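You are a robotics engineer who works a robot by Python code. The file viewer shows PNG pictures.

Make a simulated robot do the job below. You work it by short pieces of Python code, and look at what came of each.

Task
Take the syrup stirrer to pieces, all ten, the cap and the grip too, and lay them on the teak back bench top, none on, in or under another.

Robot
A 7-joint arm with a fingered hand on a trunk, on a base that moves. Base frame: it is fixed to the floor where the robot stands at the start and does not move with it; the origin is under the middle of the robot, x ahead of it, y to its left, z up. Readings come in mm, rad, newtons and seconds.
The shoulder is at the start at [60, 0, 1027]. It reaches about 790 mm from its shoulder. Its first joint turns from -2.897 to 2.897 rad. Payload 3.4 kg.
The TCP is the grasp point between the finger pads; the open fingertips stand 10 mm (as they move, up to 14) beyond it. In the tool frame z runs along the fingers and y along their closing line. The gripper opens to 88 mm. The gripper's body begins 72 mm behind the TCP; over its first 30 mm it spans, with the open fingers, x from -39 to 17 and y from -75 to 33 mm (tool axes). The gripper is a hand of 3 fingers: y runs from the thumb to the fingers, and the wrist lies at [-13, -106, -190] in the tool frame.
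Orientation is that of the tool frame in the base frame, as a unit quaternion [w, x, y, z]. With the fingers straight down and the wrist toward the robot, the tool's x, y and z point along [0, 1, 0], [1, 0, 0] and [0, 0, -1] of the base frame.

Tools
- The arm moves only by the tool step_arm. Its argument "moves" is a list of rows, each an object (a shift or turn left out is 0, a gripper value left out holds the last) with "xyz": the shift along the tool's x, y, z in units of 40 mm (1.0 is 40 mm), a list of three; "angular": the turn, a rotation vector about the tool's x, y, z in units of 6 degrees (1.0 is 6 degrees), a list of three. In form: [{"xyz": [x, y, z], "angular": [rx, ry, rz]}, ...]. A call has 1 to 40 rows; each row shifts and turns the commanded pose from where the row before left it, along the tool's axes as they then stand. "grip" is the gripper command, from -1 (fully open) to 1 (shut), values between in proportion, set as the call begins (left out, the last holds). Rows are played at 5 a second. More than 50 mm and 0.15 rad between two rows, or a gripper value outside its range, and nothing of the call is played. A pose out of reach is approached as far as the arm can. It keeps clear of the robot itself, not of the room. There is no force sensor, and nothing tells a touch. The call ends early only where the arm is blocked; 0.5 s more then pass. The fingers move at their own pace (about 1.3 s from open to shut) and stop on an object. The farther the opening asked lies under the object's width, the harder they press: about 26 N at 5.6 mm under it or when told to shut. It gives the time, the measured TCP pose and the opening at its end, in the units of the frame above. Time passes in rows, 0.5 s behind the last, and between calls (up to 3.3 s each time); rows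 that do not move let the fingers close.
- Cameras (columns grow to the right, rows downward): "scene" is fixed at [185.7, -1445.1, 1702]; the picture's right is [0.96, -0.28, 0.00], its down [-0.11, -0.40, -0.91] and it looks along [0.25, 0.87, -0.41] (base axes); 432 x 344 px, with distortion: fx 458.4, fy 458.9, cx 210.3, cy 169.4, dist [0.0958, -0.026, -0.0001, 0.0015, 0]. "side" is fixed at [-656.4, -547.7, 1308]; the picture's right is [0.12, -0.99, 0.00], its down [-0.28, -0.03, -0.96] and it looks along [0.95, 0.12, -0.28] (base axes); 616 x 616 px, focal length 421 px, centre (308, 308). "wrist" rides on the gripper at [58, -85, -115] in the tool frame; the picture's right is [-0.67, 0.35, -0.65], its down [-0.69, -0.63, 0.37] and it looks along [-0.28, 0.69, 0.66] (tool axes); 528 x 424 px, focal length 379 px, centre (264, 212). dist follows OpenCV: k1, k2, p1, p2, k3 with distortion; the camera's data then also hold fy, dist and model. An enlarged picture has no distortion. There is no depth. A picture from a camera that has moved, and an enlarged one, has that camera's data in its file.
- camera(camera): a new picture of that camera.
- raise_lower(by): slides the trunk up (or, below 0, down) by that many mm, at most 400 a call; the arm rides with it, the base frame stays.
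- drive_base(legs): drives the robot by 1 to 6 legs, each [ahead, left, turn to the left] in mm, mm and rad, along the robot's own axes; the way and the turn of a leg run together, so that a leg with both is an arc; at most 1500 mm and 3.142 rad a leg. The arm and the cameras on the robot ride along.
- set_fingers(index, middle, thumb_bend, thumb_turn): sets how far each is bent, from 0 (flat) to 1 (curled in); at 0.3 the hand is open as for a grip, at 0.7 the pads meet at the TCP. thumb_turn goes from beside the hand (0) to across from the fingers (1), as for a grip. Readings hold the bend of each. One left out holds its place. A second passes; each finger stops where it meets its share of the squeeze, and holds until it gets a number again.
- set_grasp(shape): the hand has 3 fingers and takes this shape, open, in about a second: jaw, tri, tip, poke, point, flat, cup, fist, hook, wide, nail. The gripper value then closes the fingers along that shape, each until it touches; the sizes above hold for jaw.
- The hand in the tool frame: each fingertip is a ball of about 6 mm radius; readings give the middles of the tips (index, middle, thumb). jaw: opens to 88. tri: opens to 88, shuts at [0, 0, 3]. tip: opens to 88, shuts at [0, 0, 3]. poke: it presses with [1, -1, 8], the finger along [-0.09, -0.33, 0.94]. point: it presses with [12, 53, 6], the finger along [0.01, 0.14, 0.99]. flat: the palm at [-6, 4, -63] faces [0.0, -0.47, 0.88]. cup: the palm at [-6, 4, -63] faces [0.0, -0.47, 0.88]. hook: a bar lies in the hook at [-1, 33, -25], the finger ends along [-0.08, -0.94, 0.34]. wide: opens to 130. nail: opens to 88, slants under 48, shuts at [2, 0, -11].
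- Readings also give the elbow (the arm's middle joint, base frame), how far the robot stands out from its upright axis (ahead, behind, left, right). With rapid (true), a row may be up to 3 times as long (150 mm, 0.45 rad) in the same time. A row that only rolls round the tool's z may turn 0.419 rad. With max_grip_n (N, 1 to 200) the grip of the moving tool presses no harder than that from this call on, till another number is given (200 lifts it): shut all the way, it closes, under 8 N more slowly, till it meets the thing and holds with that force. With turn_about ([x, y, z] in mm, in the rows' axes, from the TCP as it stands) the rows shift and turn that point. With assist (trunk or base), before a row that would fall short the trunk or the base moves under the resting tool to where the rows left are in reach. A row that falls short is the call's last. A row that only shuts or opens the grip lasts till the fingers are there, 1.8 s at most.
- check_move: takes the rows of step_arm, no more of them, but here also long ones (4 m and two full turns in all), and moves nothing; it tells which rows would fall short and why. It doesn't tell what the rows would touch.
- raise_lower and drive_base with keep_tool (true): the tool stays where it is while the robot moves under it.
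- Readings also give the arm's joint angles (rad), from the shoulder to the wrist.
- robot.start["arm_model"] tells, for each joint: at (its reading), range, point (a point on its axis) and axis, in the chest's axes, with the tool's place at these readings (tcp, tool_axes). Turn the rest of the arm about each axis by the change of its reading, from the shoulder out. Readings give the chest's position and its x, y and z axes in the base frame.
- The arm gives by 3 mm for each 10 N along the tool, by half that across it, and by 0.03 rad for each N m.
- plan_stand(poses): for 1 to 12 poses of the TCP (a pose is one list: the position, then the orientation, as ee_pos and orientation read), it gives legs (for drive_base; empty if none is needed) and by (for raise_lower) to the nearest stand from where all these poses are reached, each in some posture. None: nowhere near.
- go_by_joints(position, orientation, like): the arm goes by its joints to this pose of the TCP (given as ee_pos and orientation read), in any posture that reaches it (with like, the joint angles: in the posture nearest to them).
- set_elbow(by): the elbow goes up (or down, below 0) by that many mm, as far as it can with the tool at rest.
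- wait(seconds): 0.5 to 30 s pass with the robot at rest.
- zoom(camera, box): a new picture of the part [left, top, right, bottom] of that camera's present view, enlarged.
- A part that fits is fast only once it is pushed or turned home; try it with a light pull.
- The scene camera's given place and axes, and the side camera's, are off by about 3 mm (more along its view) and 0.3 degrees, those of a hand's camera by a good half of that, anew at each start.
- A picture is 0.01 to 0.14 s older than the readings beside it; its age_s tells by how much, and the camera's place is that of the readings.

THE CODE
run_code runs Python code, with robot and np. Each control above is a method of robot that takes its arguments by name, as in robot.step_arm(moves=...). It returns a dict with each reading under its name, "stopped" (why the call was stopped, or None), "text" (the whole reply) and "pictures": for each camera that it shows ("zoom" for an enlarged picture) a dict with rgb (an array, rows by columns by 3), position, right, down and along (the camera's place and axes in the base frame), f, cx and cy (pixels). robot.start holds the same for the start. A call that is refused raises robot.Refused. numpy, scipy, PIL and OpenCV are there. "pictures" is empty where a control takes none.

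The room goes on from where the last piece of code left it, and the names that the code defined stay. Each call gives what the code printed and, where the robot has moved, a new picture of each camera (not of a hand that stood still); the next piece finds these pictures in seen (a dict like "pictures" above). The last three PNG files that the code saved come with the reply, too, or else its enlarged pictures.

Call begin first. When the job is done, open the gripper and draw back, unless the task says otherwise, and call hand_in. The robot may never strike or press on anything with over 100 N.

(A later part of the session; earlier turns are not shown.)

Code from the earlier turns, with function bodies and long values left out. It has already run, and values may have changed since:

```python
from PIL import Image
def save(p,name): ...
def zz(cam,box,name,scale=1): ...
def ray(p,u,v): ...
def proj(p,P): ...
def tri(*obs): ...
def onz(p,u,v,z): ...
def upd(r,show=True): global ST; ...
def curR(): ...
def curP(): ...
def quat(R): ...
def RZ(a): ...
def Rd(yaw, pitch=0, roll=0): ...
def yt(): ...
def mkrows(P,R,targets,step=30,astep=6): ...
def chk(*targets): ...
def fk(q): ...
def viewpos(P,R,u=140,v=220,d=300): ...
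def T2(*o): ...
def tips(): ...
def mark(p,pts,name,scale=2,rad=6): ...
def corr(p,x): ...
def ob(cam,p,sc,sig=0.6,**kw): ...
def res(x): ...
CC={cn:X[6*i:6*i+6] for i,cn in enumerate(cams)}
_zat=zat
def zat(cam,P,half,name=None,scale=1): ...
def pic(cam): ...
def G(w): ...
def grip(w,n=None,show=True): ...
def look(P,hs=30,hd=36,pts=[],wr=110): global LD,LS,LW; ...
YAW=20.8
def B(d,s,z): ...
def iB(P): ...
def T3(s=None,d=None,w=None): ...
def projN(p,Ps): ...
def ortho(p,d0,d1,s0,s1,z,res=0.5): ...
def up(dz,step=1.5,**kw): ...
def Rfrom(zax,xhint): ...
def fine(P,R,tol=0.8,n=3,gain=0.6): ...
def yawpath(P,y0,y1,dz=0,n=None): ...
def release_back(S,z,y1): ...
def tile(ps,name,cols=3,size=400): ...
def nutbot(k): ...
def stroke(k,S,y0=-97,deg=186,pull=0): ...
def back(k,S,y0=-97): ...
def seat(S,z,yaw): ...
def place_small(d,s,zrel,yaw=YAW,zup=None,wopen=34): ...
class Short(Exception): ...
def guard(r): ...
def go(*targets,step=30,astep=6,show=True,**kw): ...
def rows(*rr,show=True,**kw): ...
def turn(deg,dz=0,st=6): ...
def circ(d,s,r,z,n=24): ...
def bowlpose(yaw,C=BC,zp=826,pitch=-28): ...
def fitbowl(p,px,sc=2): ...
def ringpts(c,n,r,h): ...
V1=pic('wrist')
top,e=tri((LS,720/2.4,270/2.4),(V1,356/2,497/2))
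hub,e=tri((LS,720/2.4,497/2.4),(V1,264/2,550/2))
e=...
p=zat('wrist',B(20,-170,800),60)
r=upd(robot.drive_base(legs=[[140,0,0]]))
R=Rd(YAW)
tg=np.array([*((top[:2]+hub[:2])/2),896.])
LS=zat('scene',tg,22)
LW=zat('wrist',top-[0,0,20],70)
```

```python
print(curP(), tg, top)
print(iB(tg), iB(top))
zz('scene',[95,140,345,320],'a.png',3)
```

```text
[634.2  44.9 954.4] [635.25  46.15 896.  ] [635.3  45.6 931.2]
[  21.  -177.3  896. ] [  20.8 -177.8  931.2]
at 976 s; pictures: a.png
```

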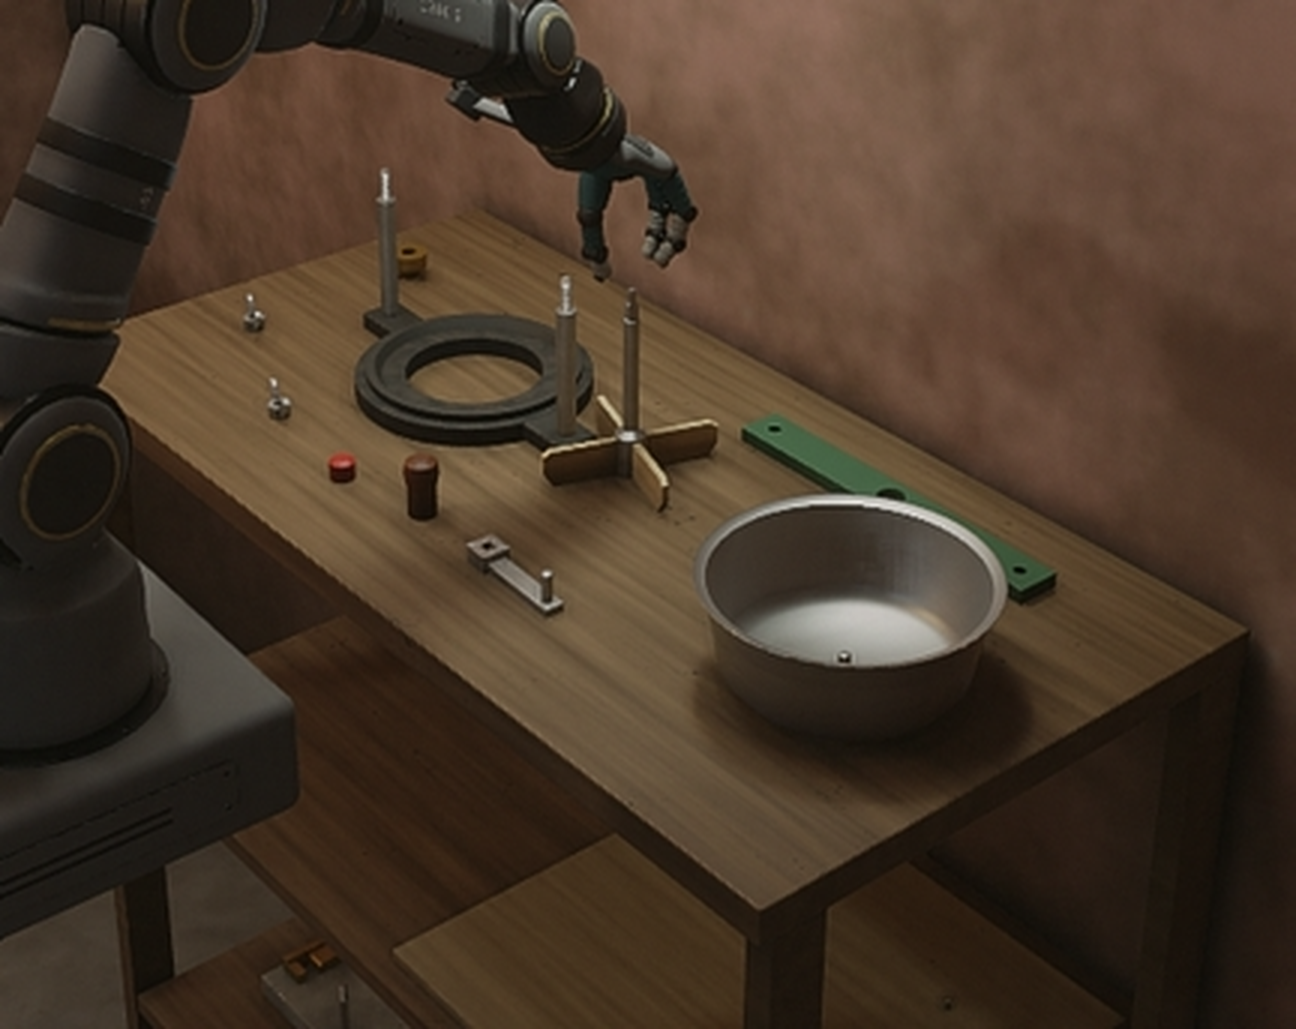

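```python
R=Rd(YAW)
go((tg,R),step=8); fine(tg,R,0.7,3)
grip(18); grip(0,12)
zg=curP()[2]; print(curP())
tile([zat('scene',tg+[0,0,-30],130),zat('side',tg+[0,0,-30],130),pic('wrist')],'a.png',3,500)
```

```text
t 977.8 pos [635.3, 47.4, 895.9] yaw/tilt (20.5, 0.2) w 36.6 stop None
fine [635.7  46.7 895.6] [ 0.45  0.55 -0.4 ] (20.5, 0.3)
t 981.1 pos [635.8, 46.7, 895.6] yaw/tilt (20.5, 0.3) w 17.7 stop None
tips [[6.1, 14.5, 3.4], [-6.7, 14.8, 2.8], [0.7, -16.4, 2.1]] bend [0.62, 0.62, 0.63, 1.0]
t 982.4 pos [636.6, 47.3, 895.0] yaw/tilt (20.5, 0.3) w 5.0 stop None
tips [[6.6, 7.1, 2.6], [-7.1, 8.7, 2.9], [-0.4, -9.7, 1.6]] bend [0.69, 0.67, 0.67, 1.0]
[636.6  47.3 895. ]
at 982 s; pictures: scene, wrist, side, a.png
```

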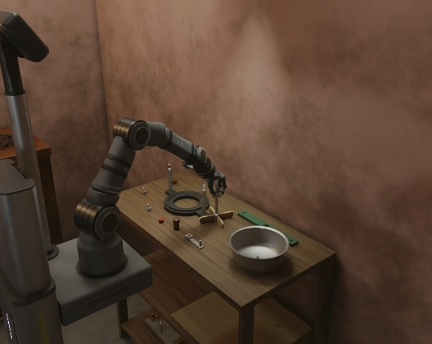

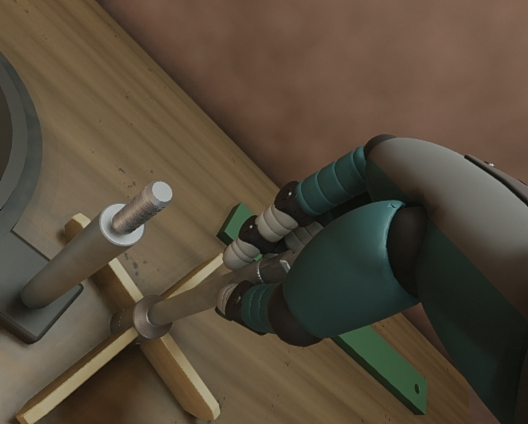

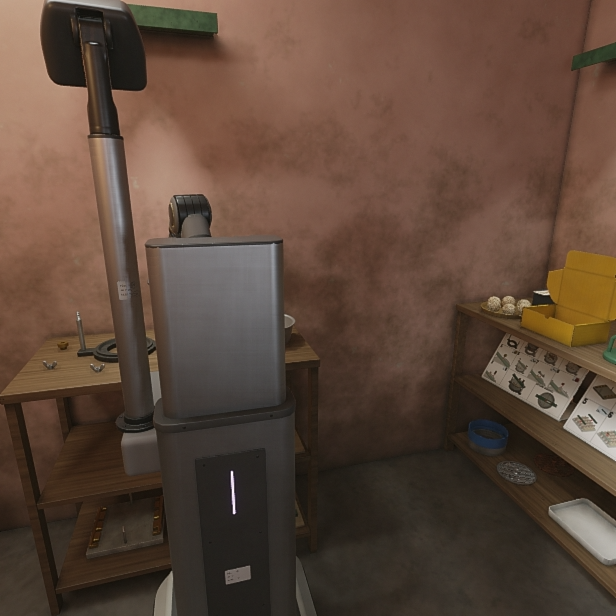

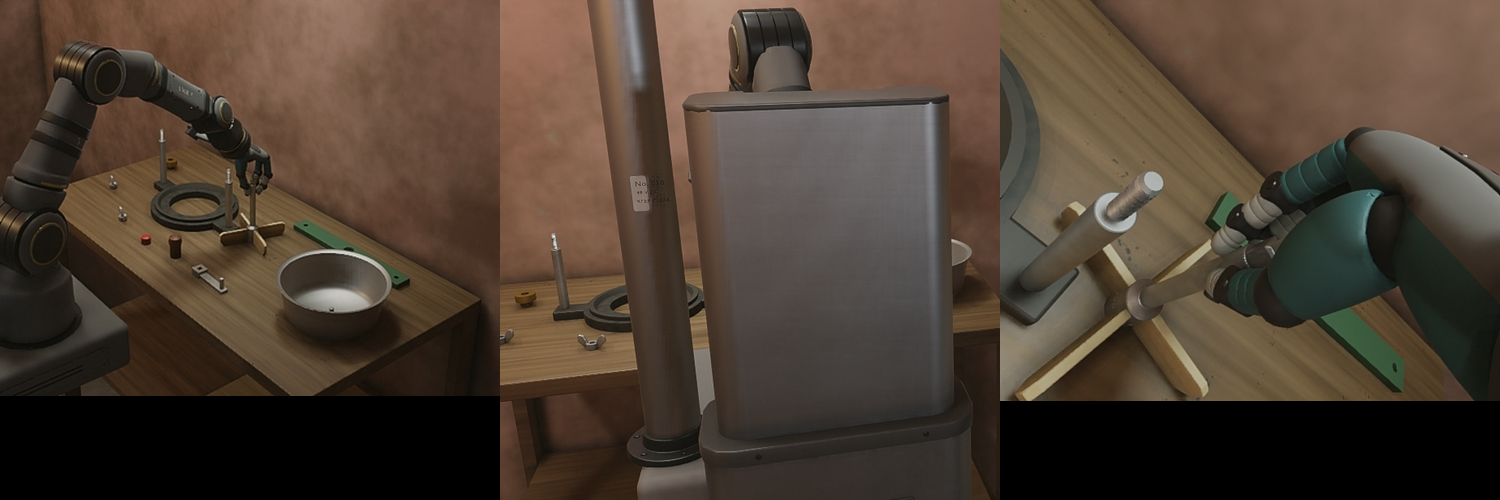

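```python
up(14,step=3)
p1=zat('scene',B(20,-220,850),130)
tgt=B(20,-262,zg+14)
go((tgt,R),step=8)
tile([p1,zat('scene',B(20,-220,850),130),pic('wrist')],'a.png',3,500)
zz('scene',[170,170,280,270],'b.png',2)
```

```text
t 984.0 pos [636.0, 45.0, 909.8] yaw/tilt (20.5, 0.3) w 4.9 stop None
t 986.8 pos [664.3, -32.7, 908.8] yaw/tilt (21.0, 0.4) w 4.2 stop None
at 987 s; pictures: scene, wrist, side, a.png, b.png
```

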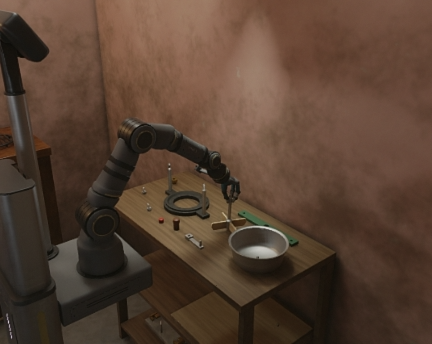

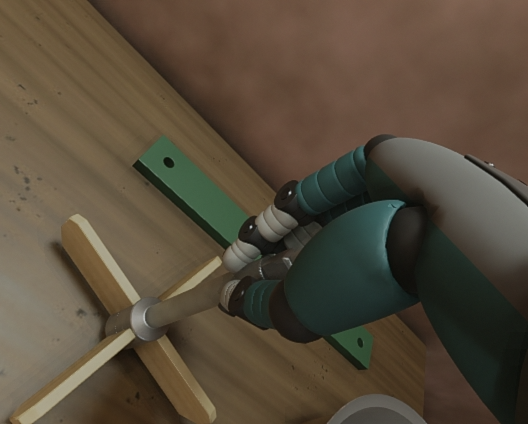

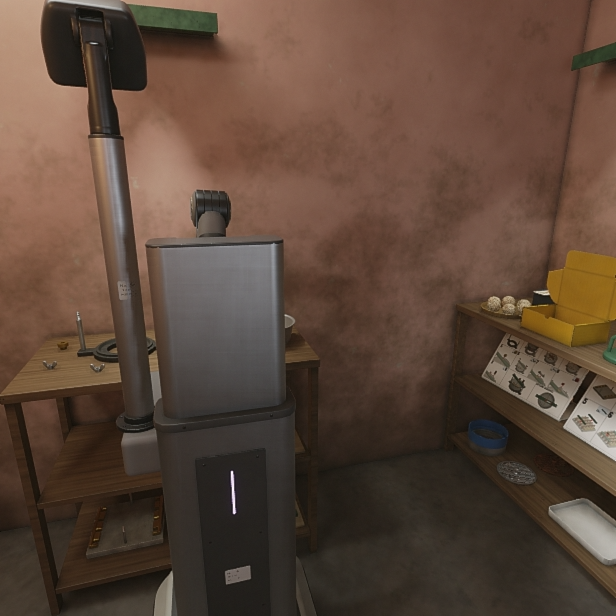

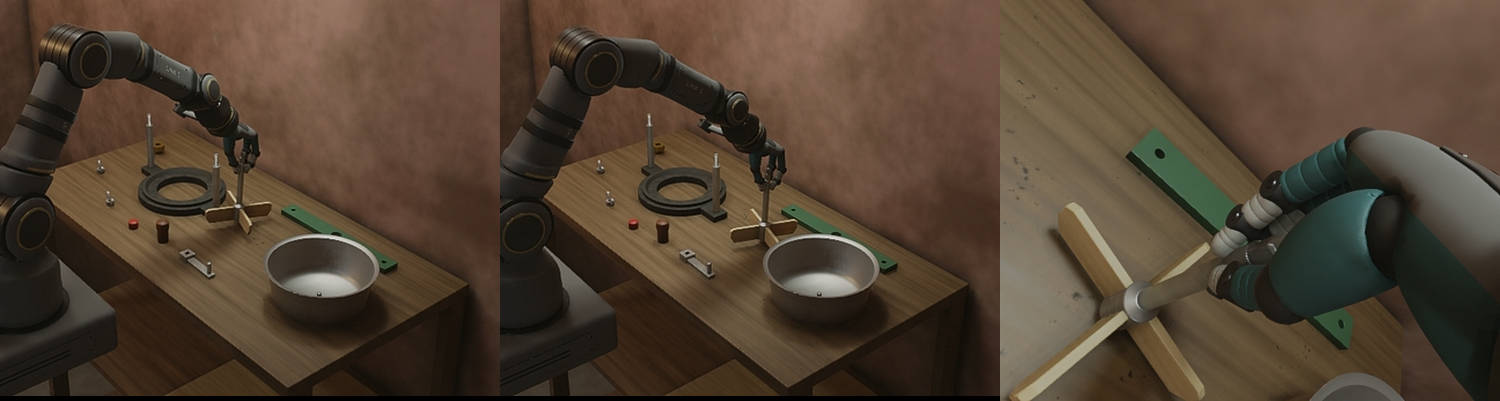

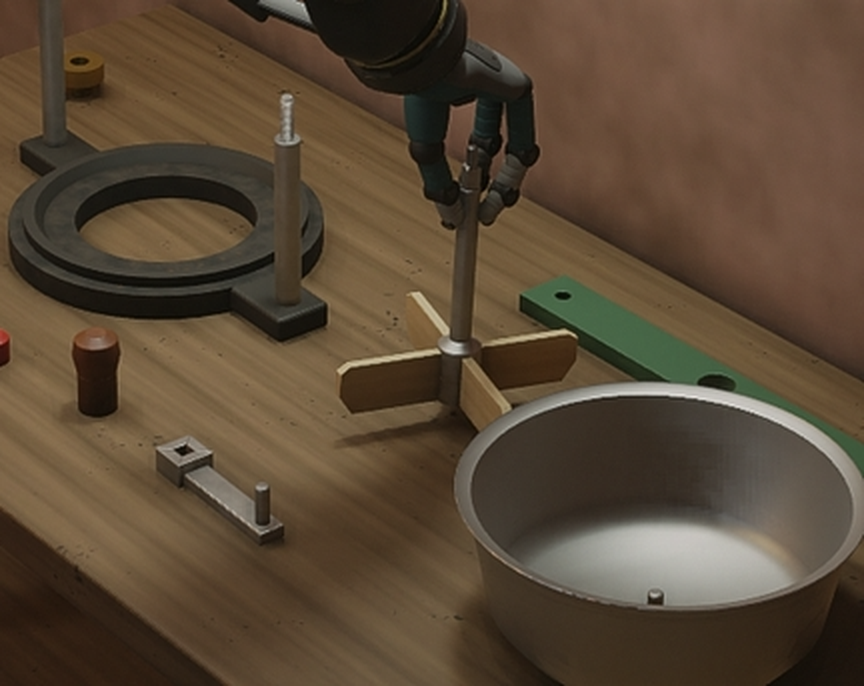

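```python
c=curP()
ps=zat('scene',c+[0,0,-45],45); pw=pic('wrist')
print(ps['rgb'].shape)
ps=_zat('scene',c+[0,0,-45],30); ps=corr(ps,CC['scene'])
mark(ps,[c,c+[0,0,35],c+[0,0,-85],c+[0,0,-116]],'a.png',2,rad=5)
pw2=zat('wrist',c+[0,0,-70],110)
mark(pw2,[c,c+[0,0,35],c+[0,0,-85],c+[0,0,-116]],'b.png',2,rad=5)
```

```text
(343, 432, 3)
at 987 s; pictures: a.png, b.png
```

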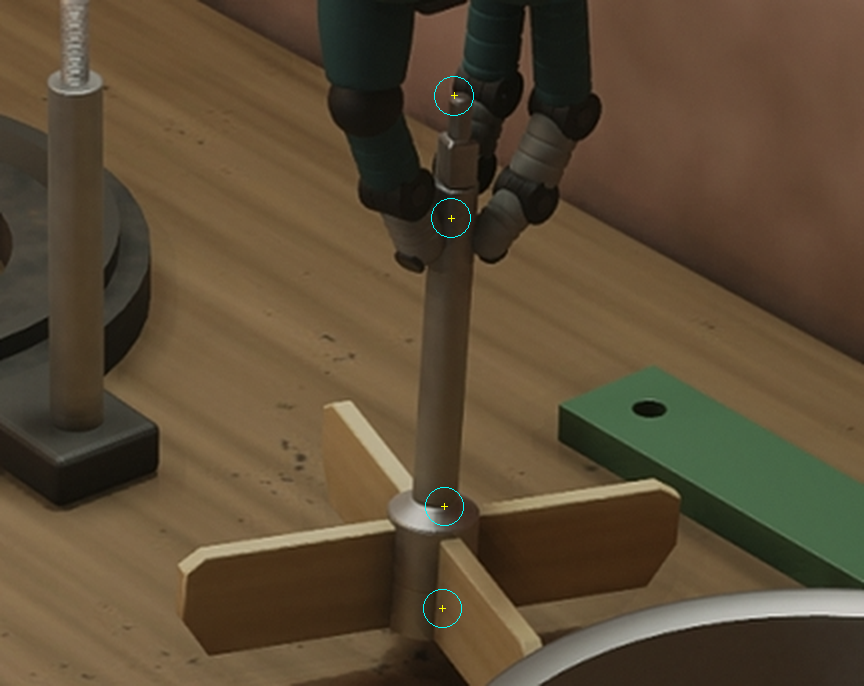

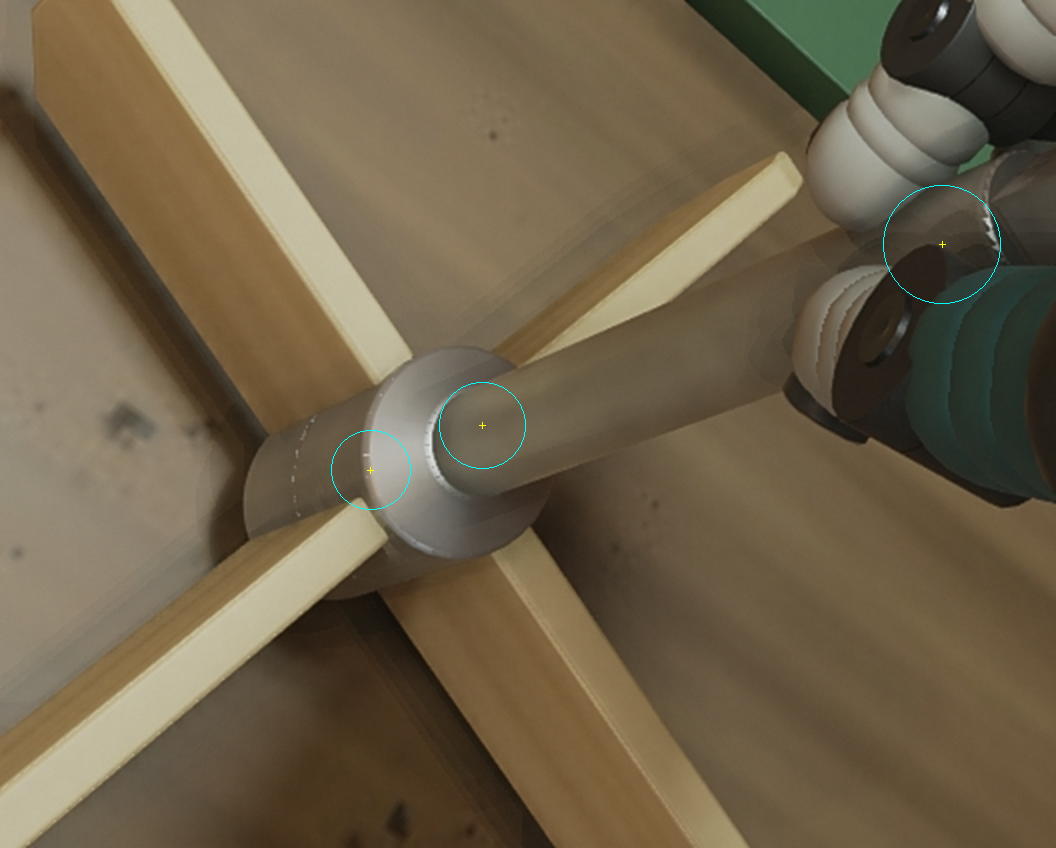

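```python
c=curP()
go((np.array([c[0],c[1],zg+3]),R),step=3)
go((np.array([c[0],c[1],zg-0.3]),R),step=1)
print(curP(),zg)
def zz2(P,half=30): return corr(_zat('scene',P,half),CC['scene'])
Pc=np.array([c[0],c[1],855.])
tile([zz2(Pc),zat('wrist',curP()+[0,0,-70],110)],'a.png',2,700)
```

```text
t 988.1 pos [664.7, -33.1, 897.8] yaw/tilt (20.8, 0.2) w 4.7 stop None
t 989.2 pos [665.0, -32.2, 895.8] yaw/tilt (20.9, 0.4) w 4.7 stop None
[665.  -32.2 895.8] 895.0
at 989 s; pictures: scene, wrist, side, a.png
```

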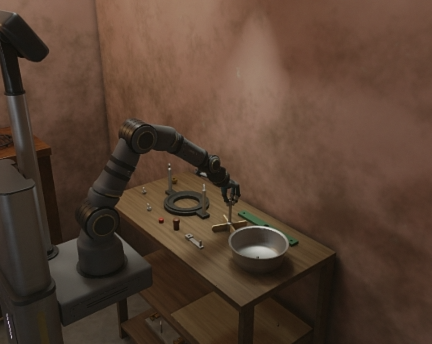

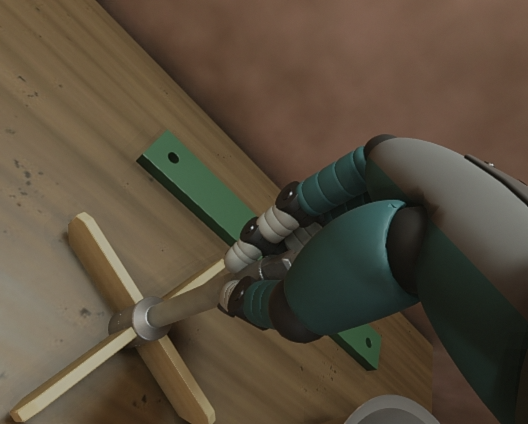

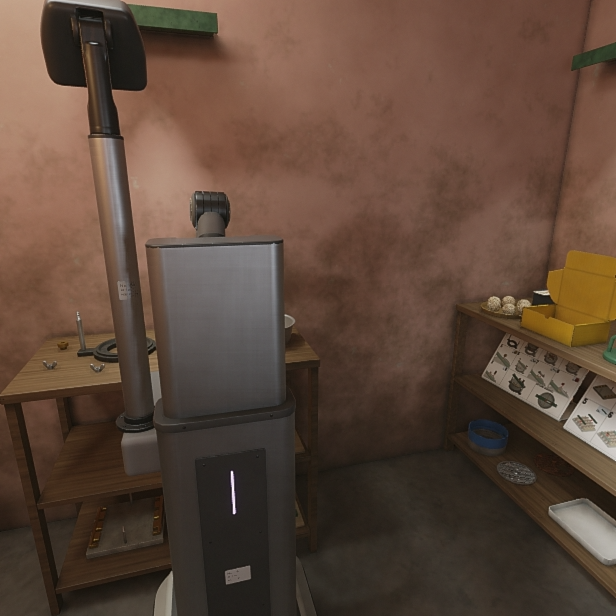

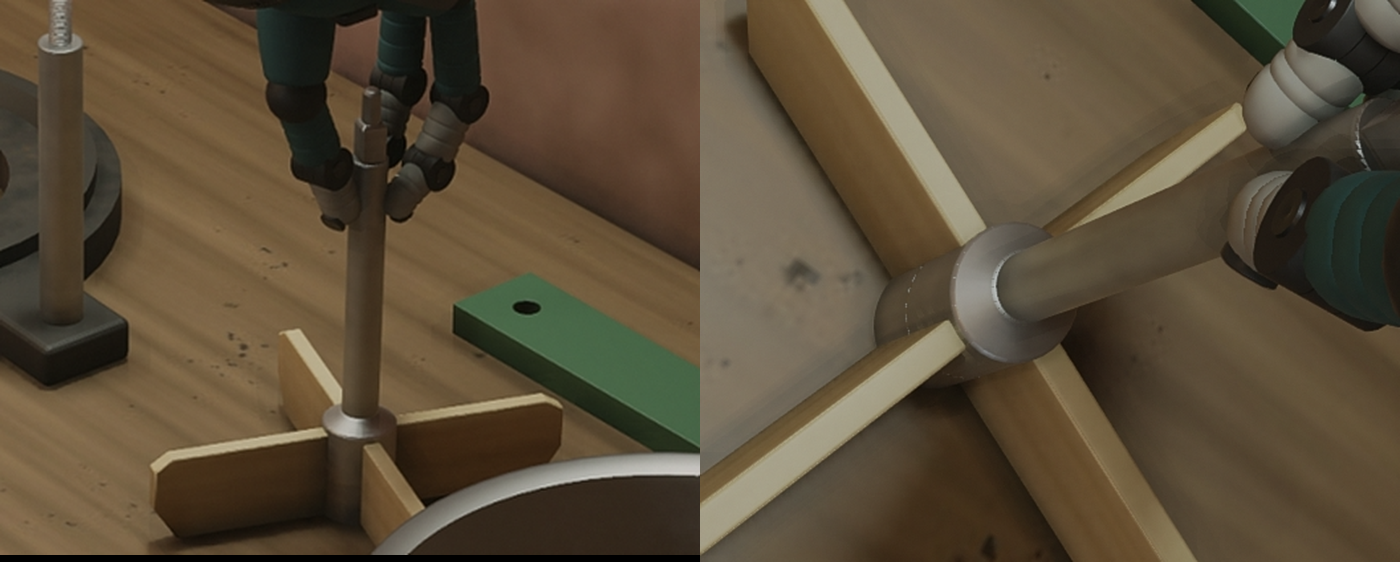

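```python
go((curP()+[0,0,-0.8],R),step=1)
grip(14,show=False);grip(24,show=False);grip(44)
p1=zz2(Pc)
robot.wait(seconds=3)
p2=zz2(Pc)
up(60,step=8)
p3=zz2(Pc)
up(90,step=20)
robot.wait(seconds=10)
p4=zz2(Pc)
tile([p1,p2,p3,p4],'a.png',2,600)
```

```text
t 989.6 pos [664.6, -31.9, 895.6] yaw/tilt (20.9, 0.3) w 4.7 stop None
t 992.5 pos [662.1, -32.9, 894.3] yaw/tilt (20.9, 0.4) w 42.4 stop None
tips [[7.0, 28.3, 3.8], [-7.1, 28.0, 3.1], [-1.0, -29.0, 3.6]] bend [0.5, 0.5, 0.51, 1.0]
t 997.5 pos [662.9, -34.2, 953.9] yaw/tilt (20.9, 0.4) w 42.5 stop None
t 999.0 pos [663.7, -32.7, 1044.1] yaw/tilt (20.9, 0.4) w 42.5 stop None
at 1009 s; pictures: scene, wrist, side, a.png
```

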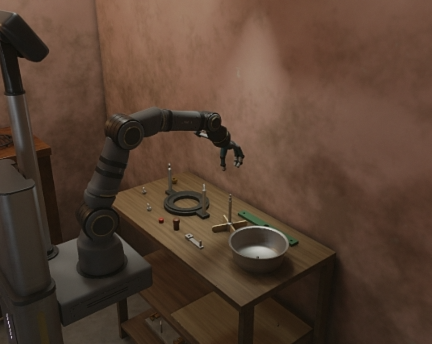

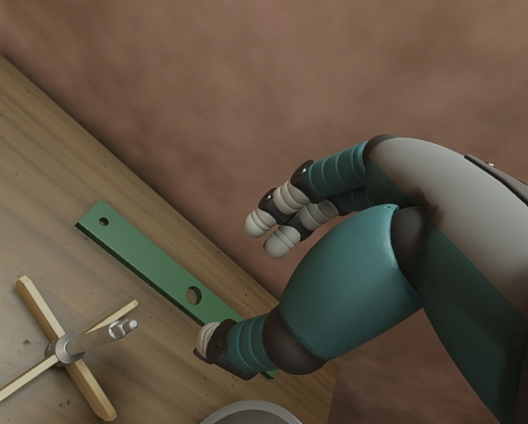

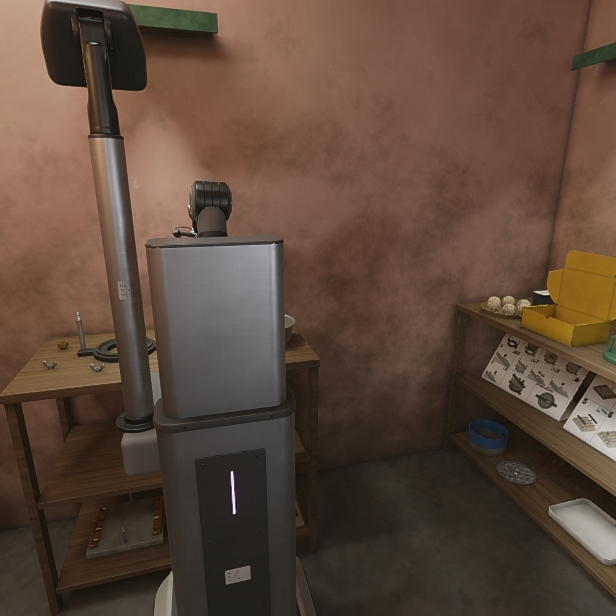

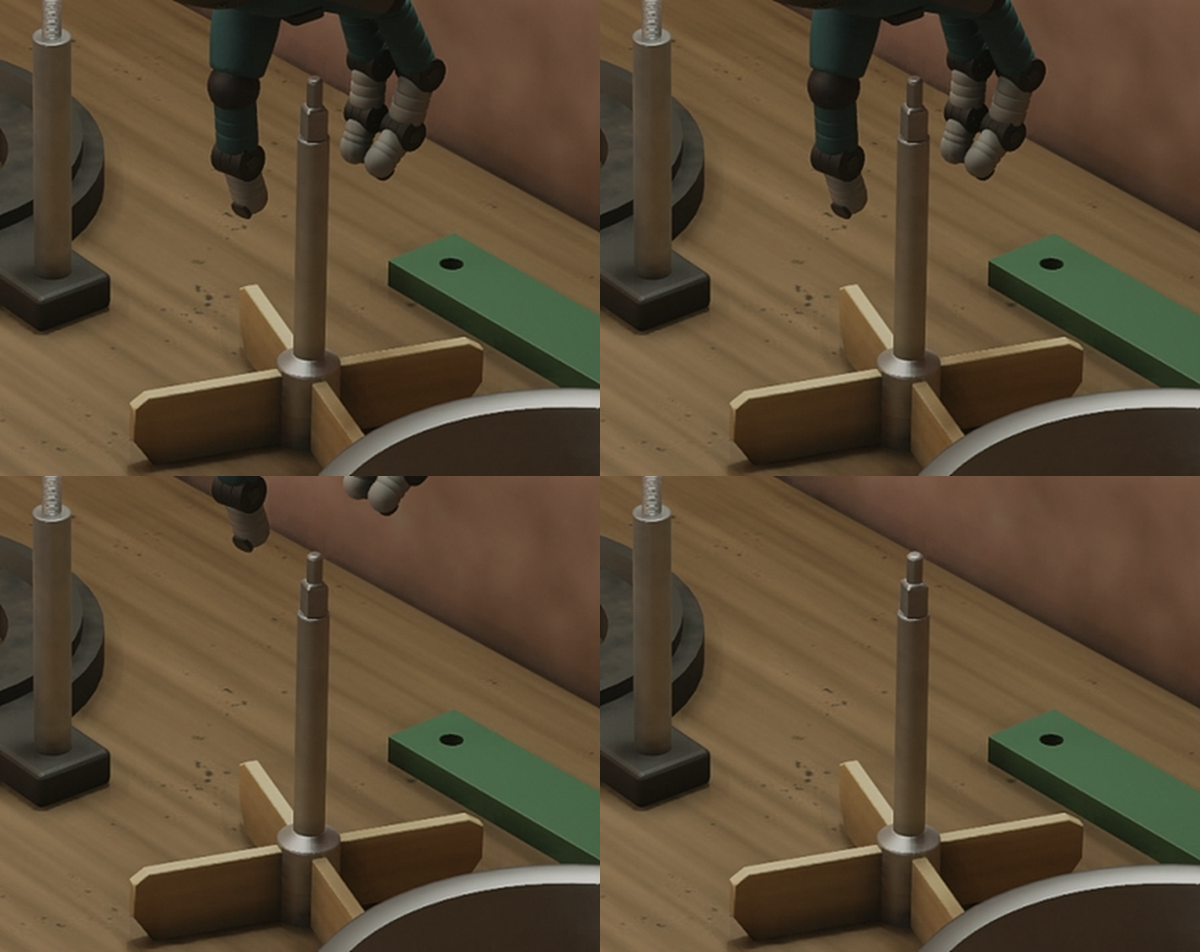

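```python
up(60,step=25)
upd(robot.set_grasp(shape='jaw')); grip(88,show=False)
go((B(-60,-330,1130),Rd(YAW)))
pa=pic('wrist')
go((B(-130,-150,1180),Rd(YAW)))
pb=pic('wrist')
tile([pa,pb],'b.png',2,700)
zz('scene',[95,140,345,320],'a.png',3)
```

```text
t 1010.0 pos [664.4, -32.7, 1104.4] yaw/tilt (20.9, 0.4) w 42.5 stop None
t 1010.9 pos [664.5, -32.8, 1104.4] yaw/tilt (20.9, 0.4) w 82.6 stop None
t 1012.6 pos [612.4, -124.3, 1130.9] yaw/tilt (20.4, 0.2) w 82.6 stop None
t 1014.4 pos [483.1, 18.1, 1180.7] yaw/tilt (20.8, 0.4) w 82.6 stop None
at 1014 s; pictures: scene, wrist, side, b.png, a.png
```

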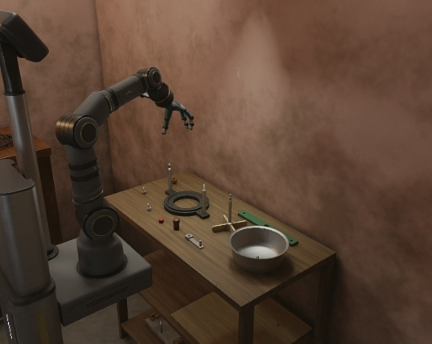

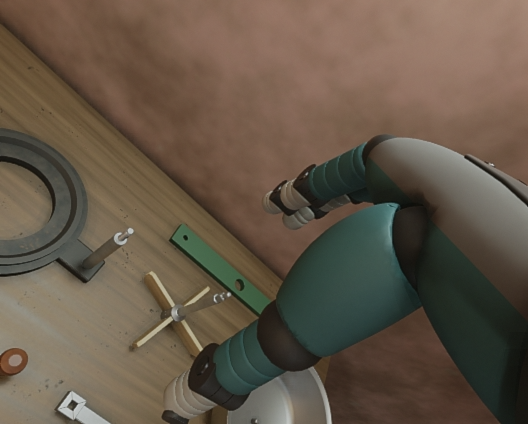

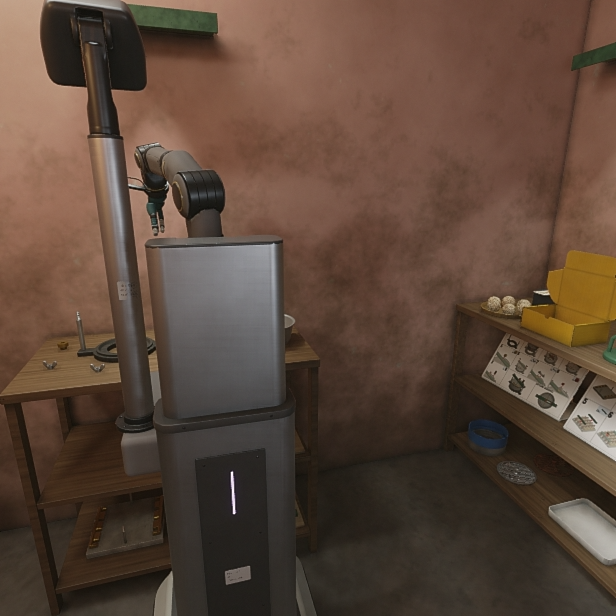

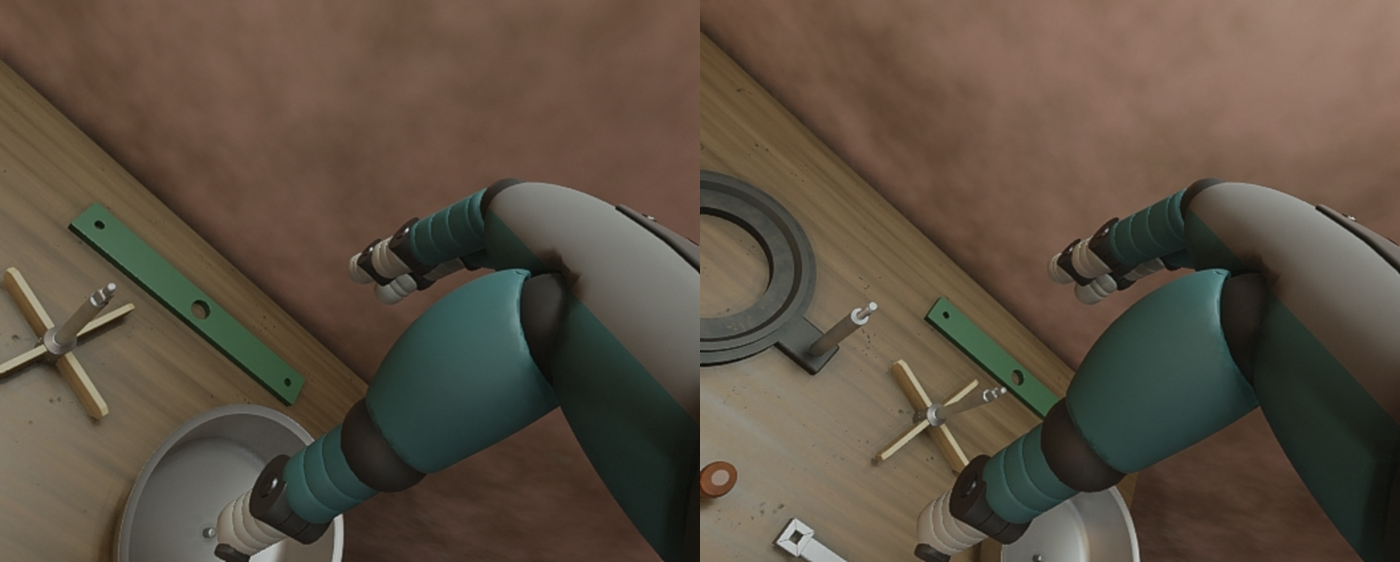

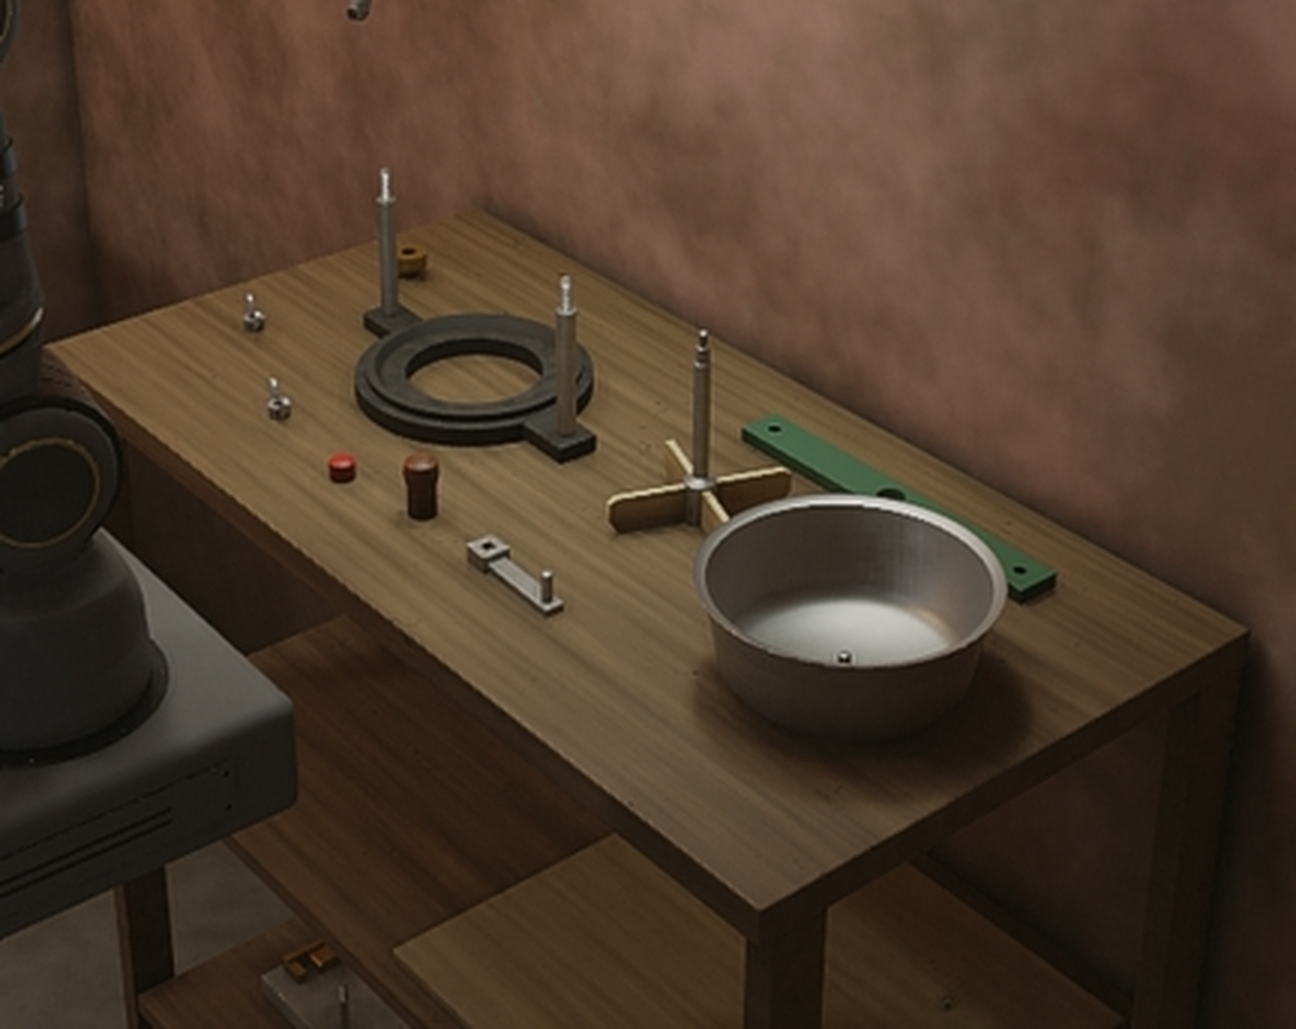

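```python
upd(robot.drive_base(legs=[[-150,0,0]]))
robot.wait(seconds=20)
zz('scene',[95,140,345,320],'a.png',3)
```

```text
t 1016.1 pos [343.4, -38.9, 1179.8] yaw/tilt (20.8, 0.3) w 82.6 stop None
at 1036 s; pictures: scene, wrist, side, a.png
```

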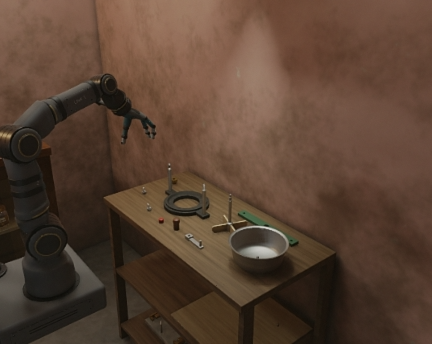

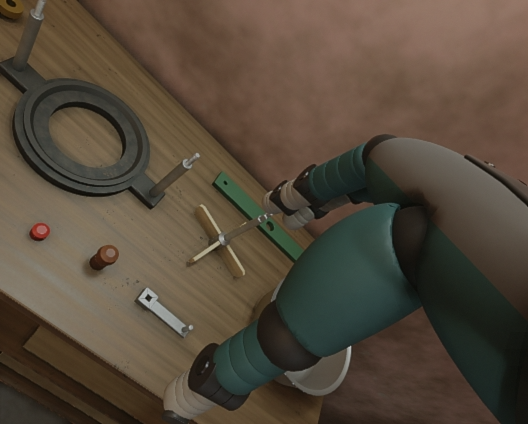

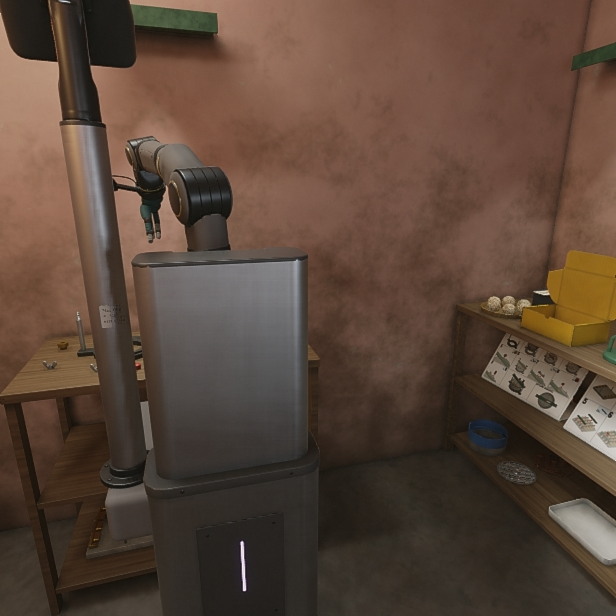

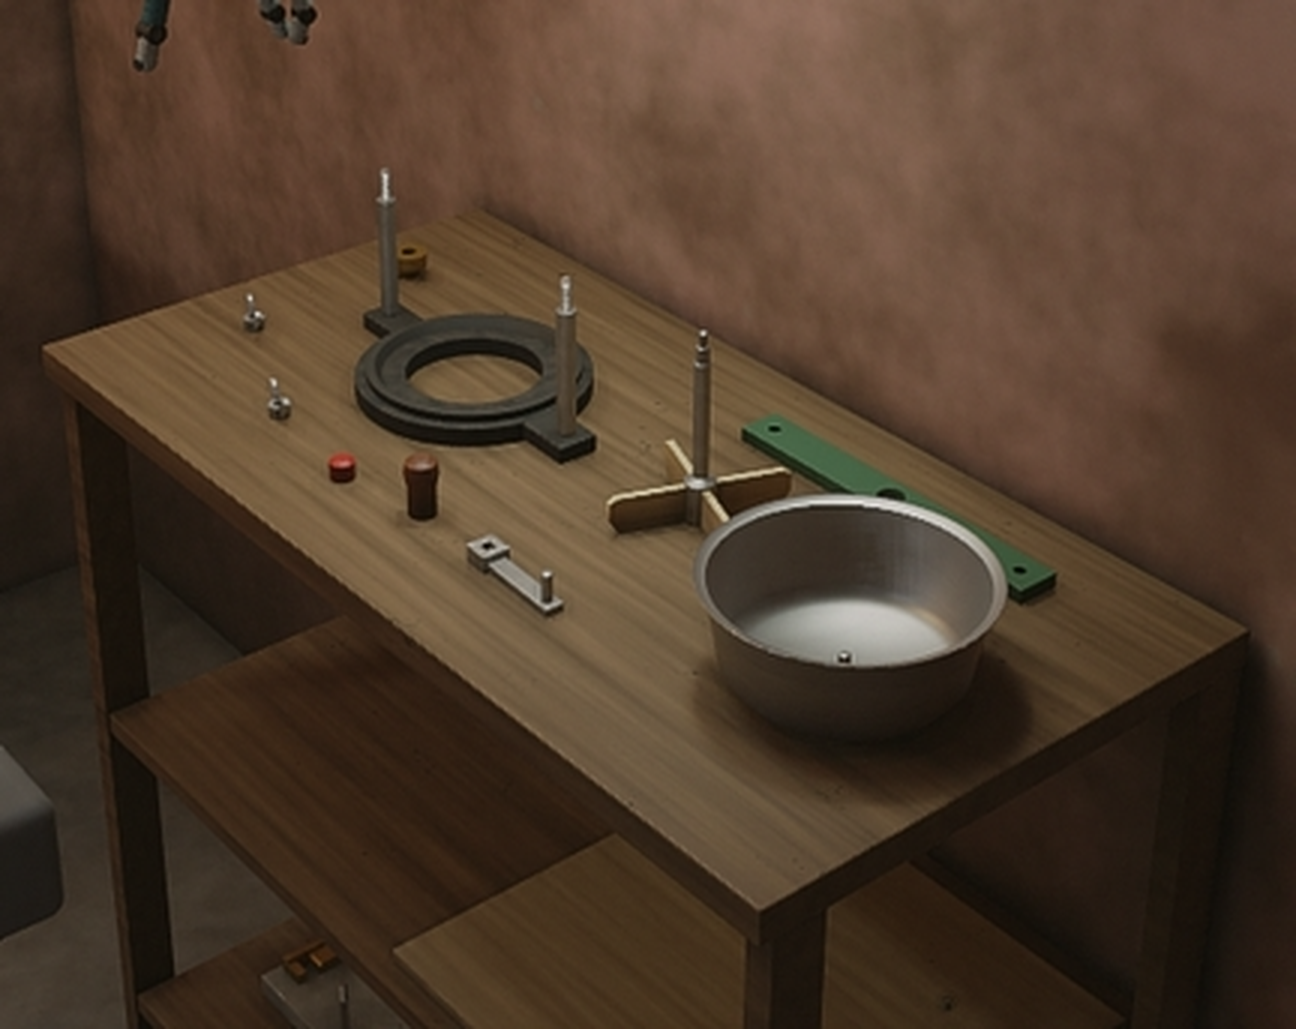

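Request:
hand_in()

```text
Handed in.
```

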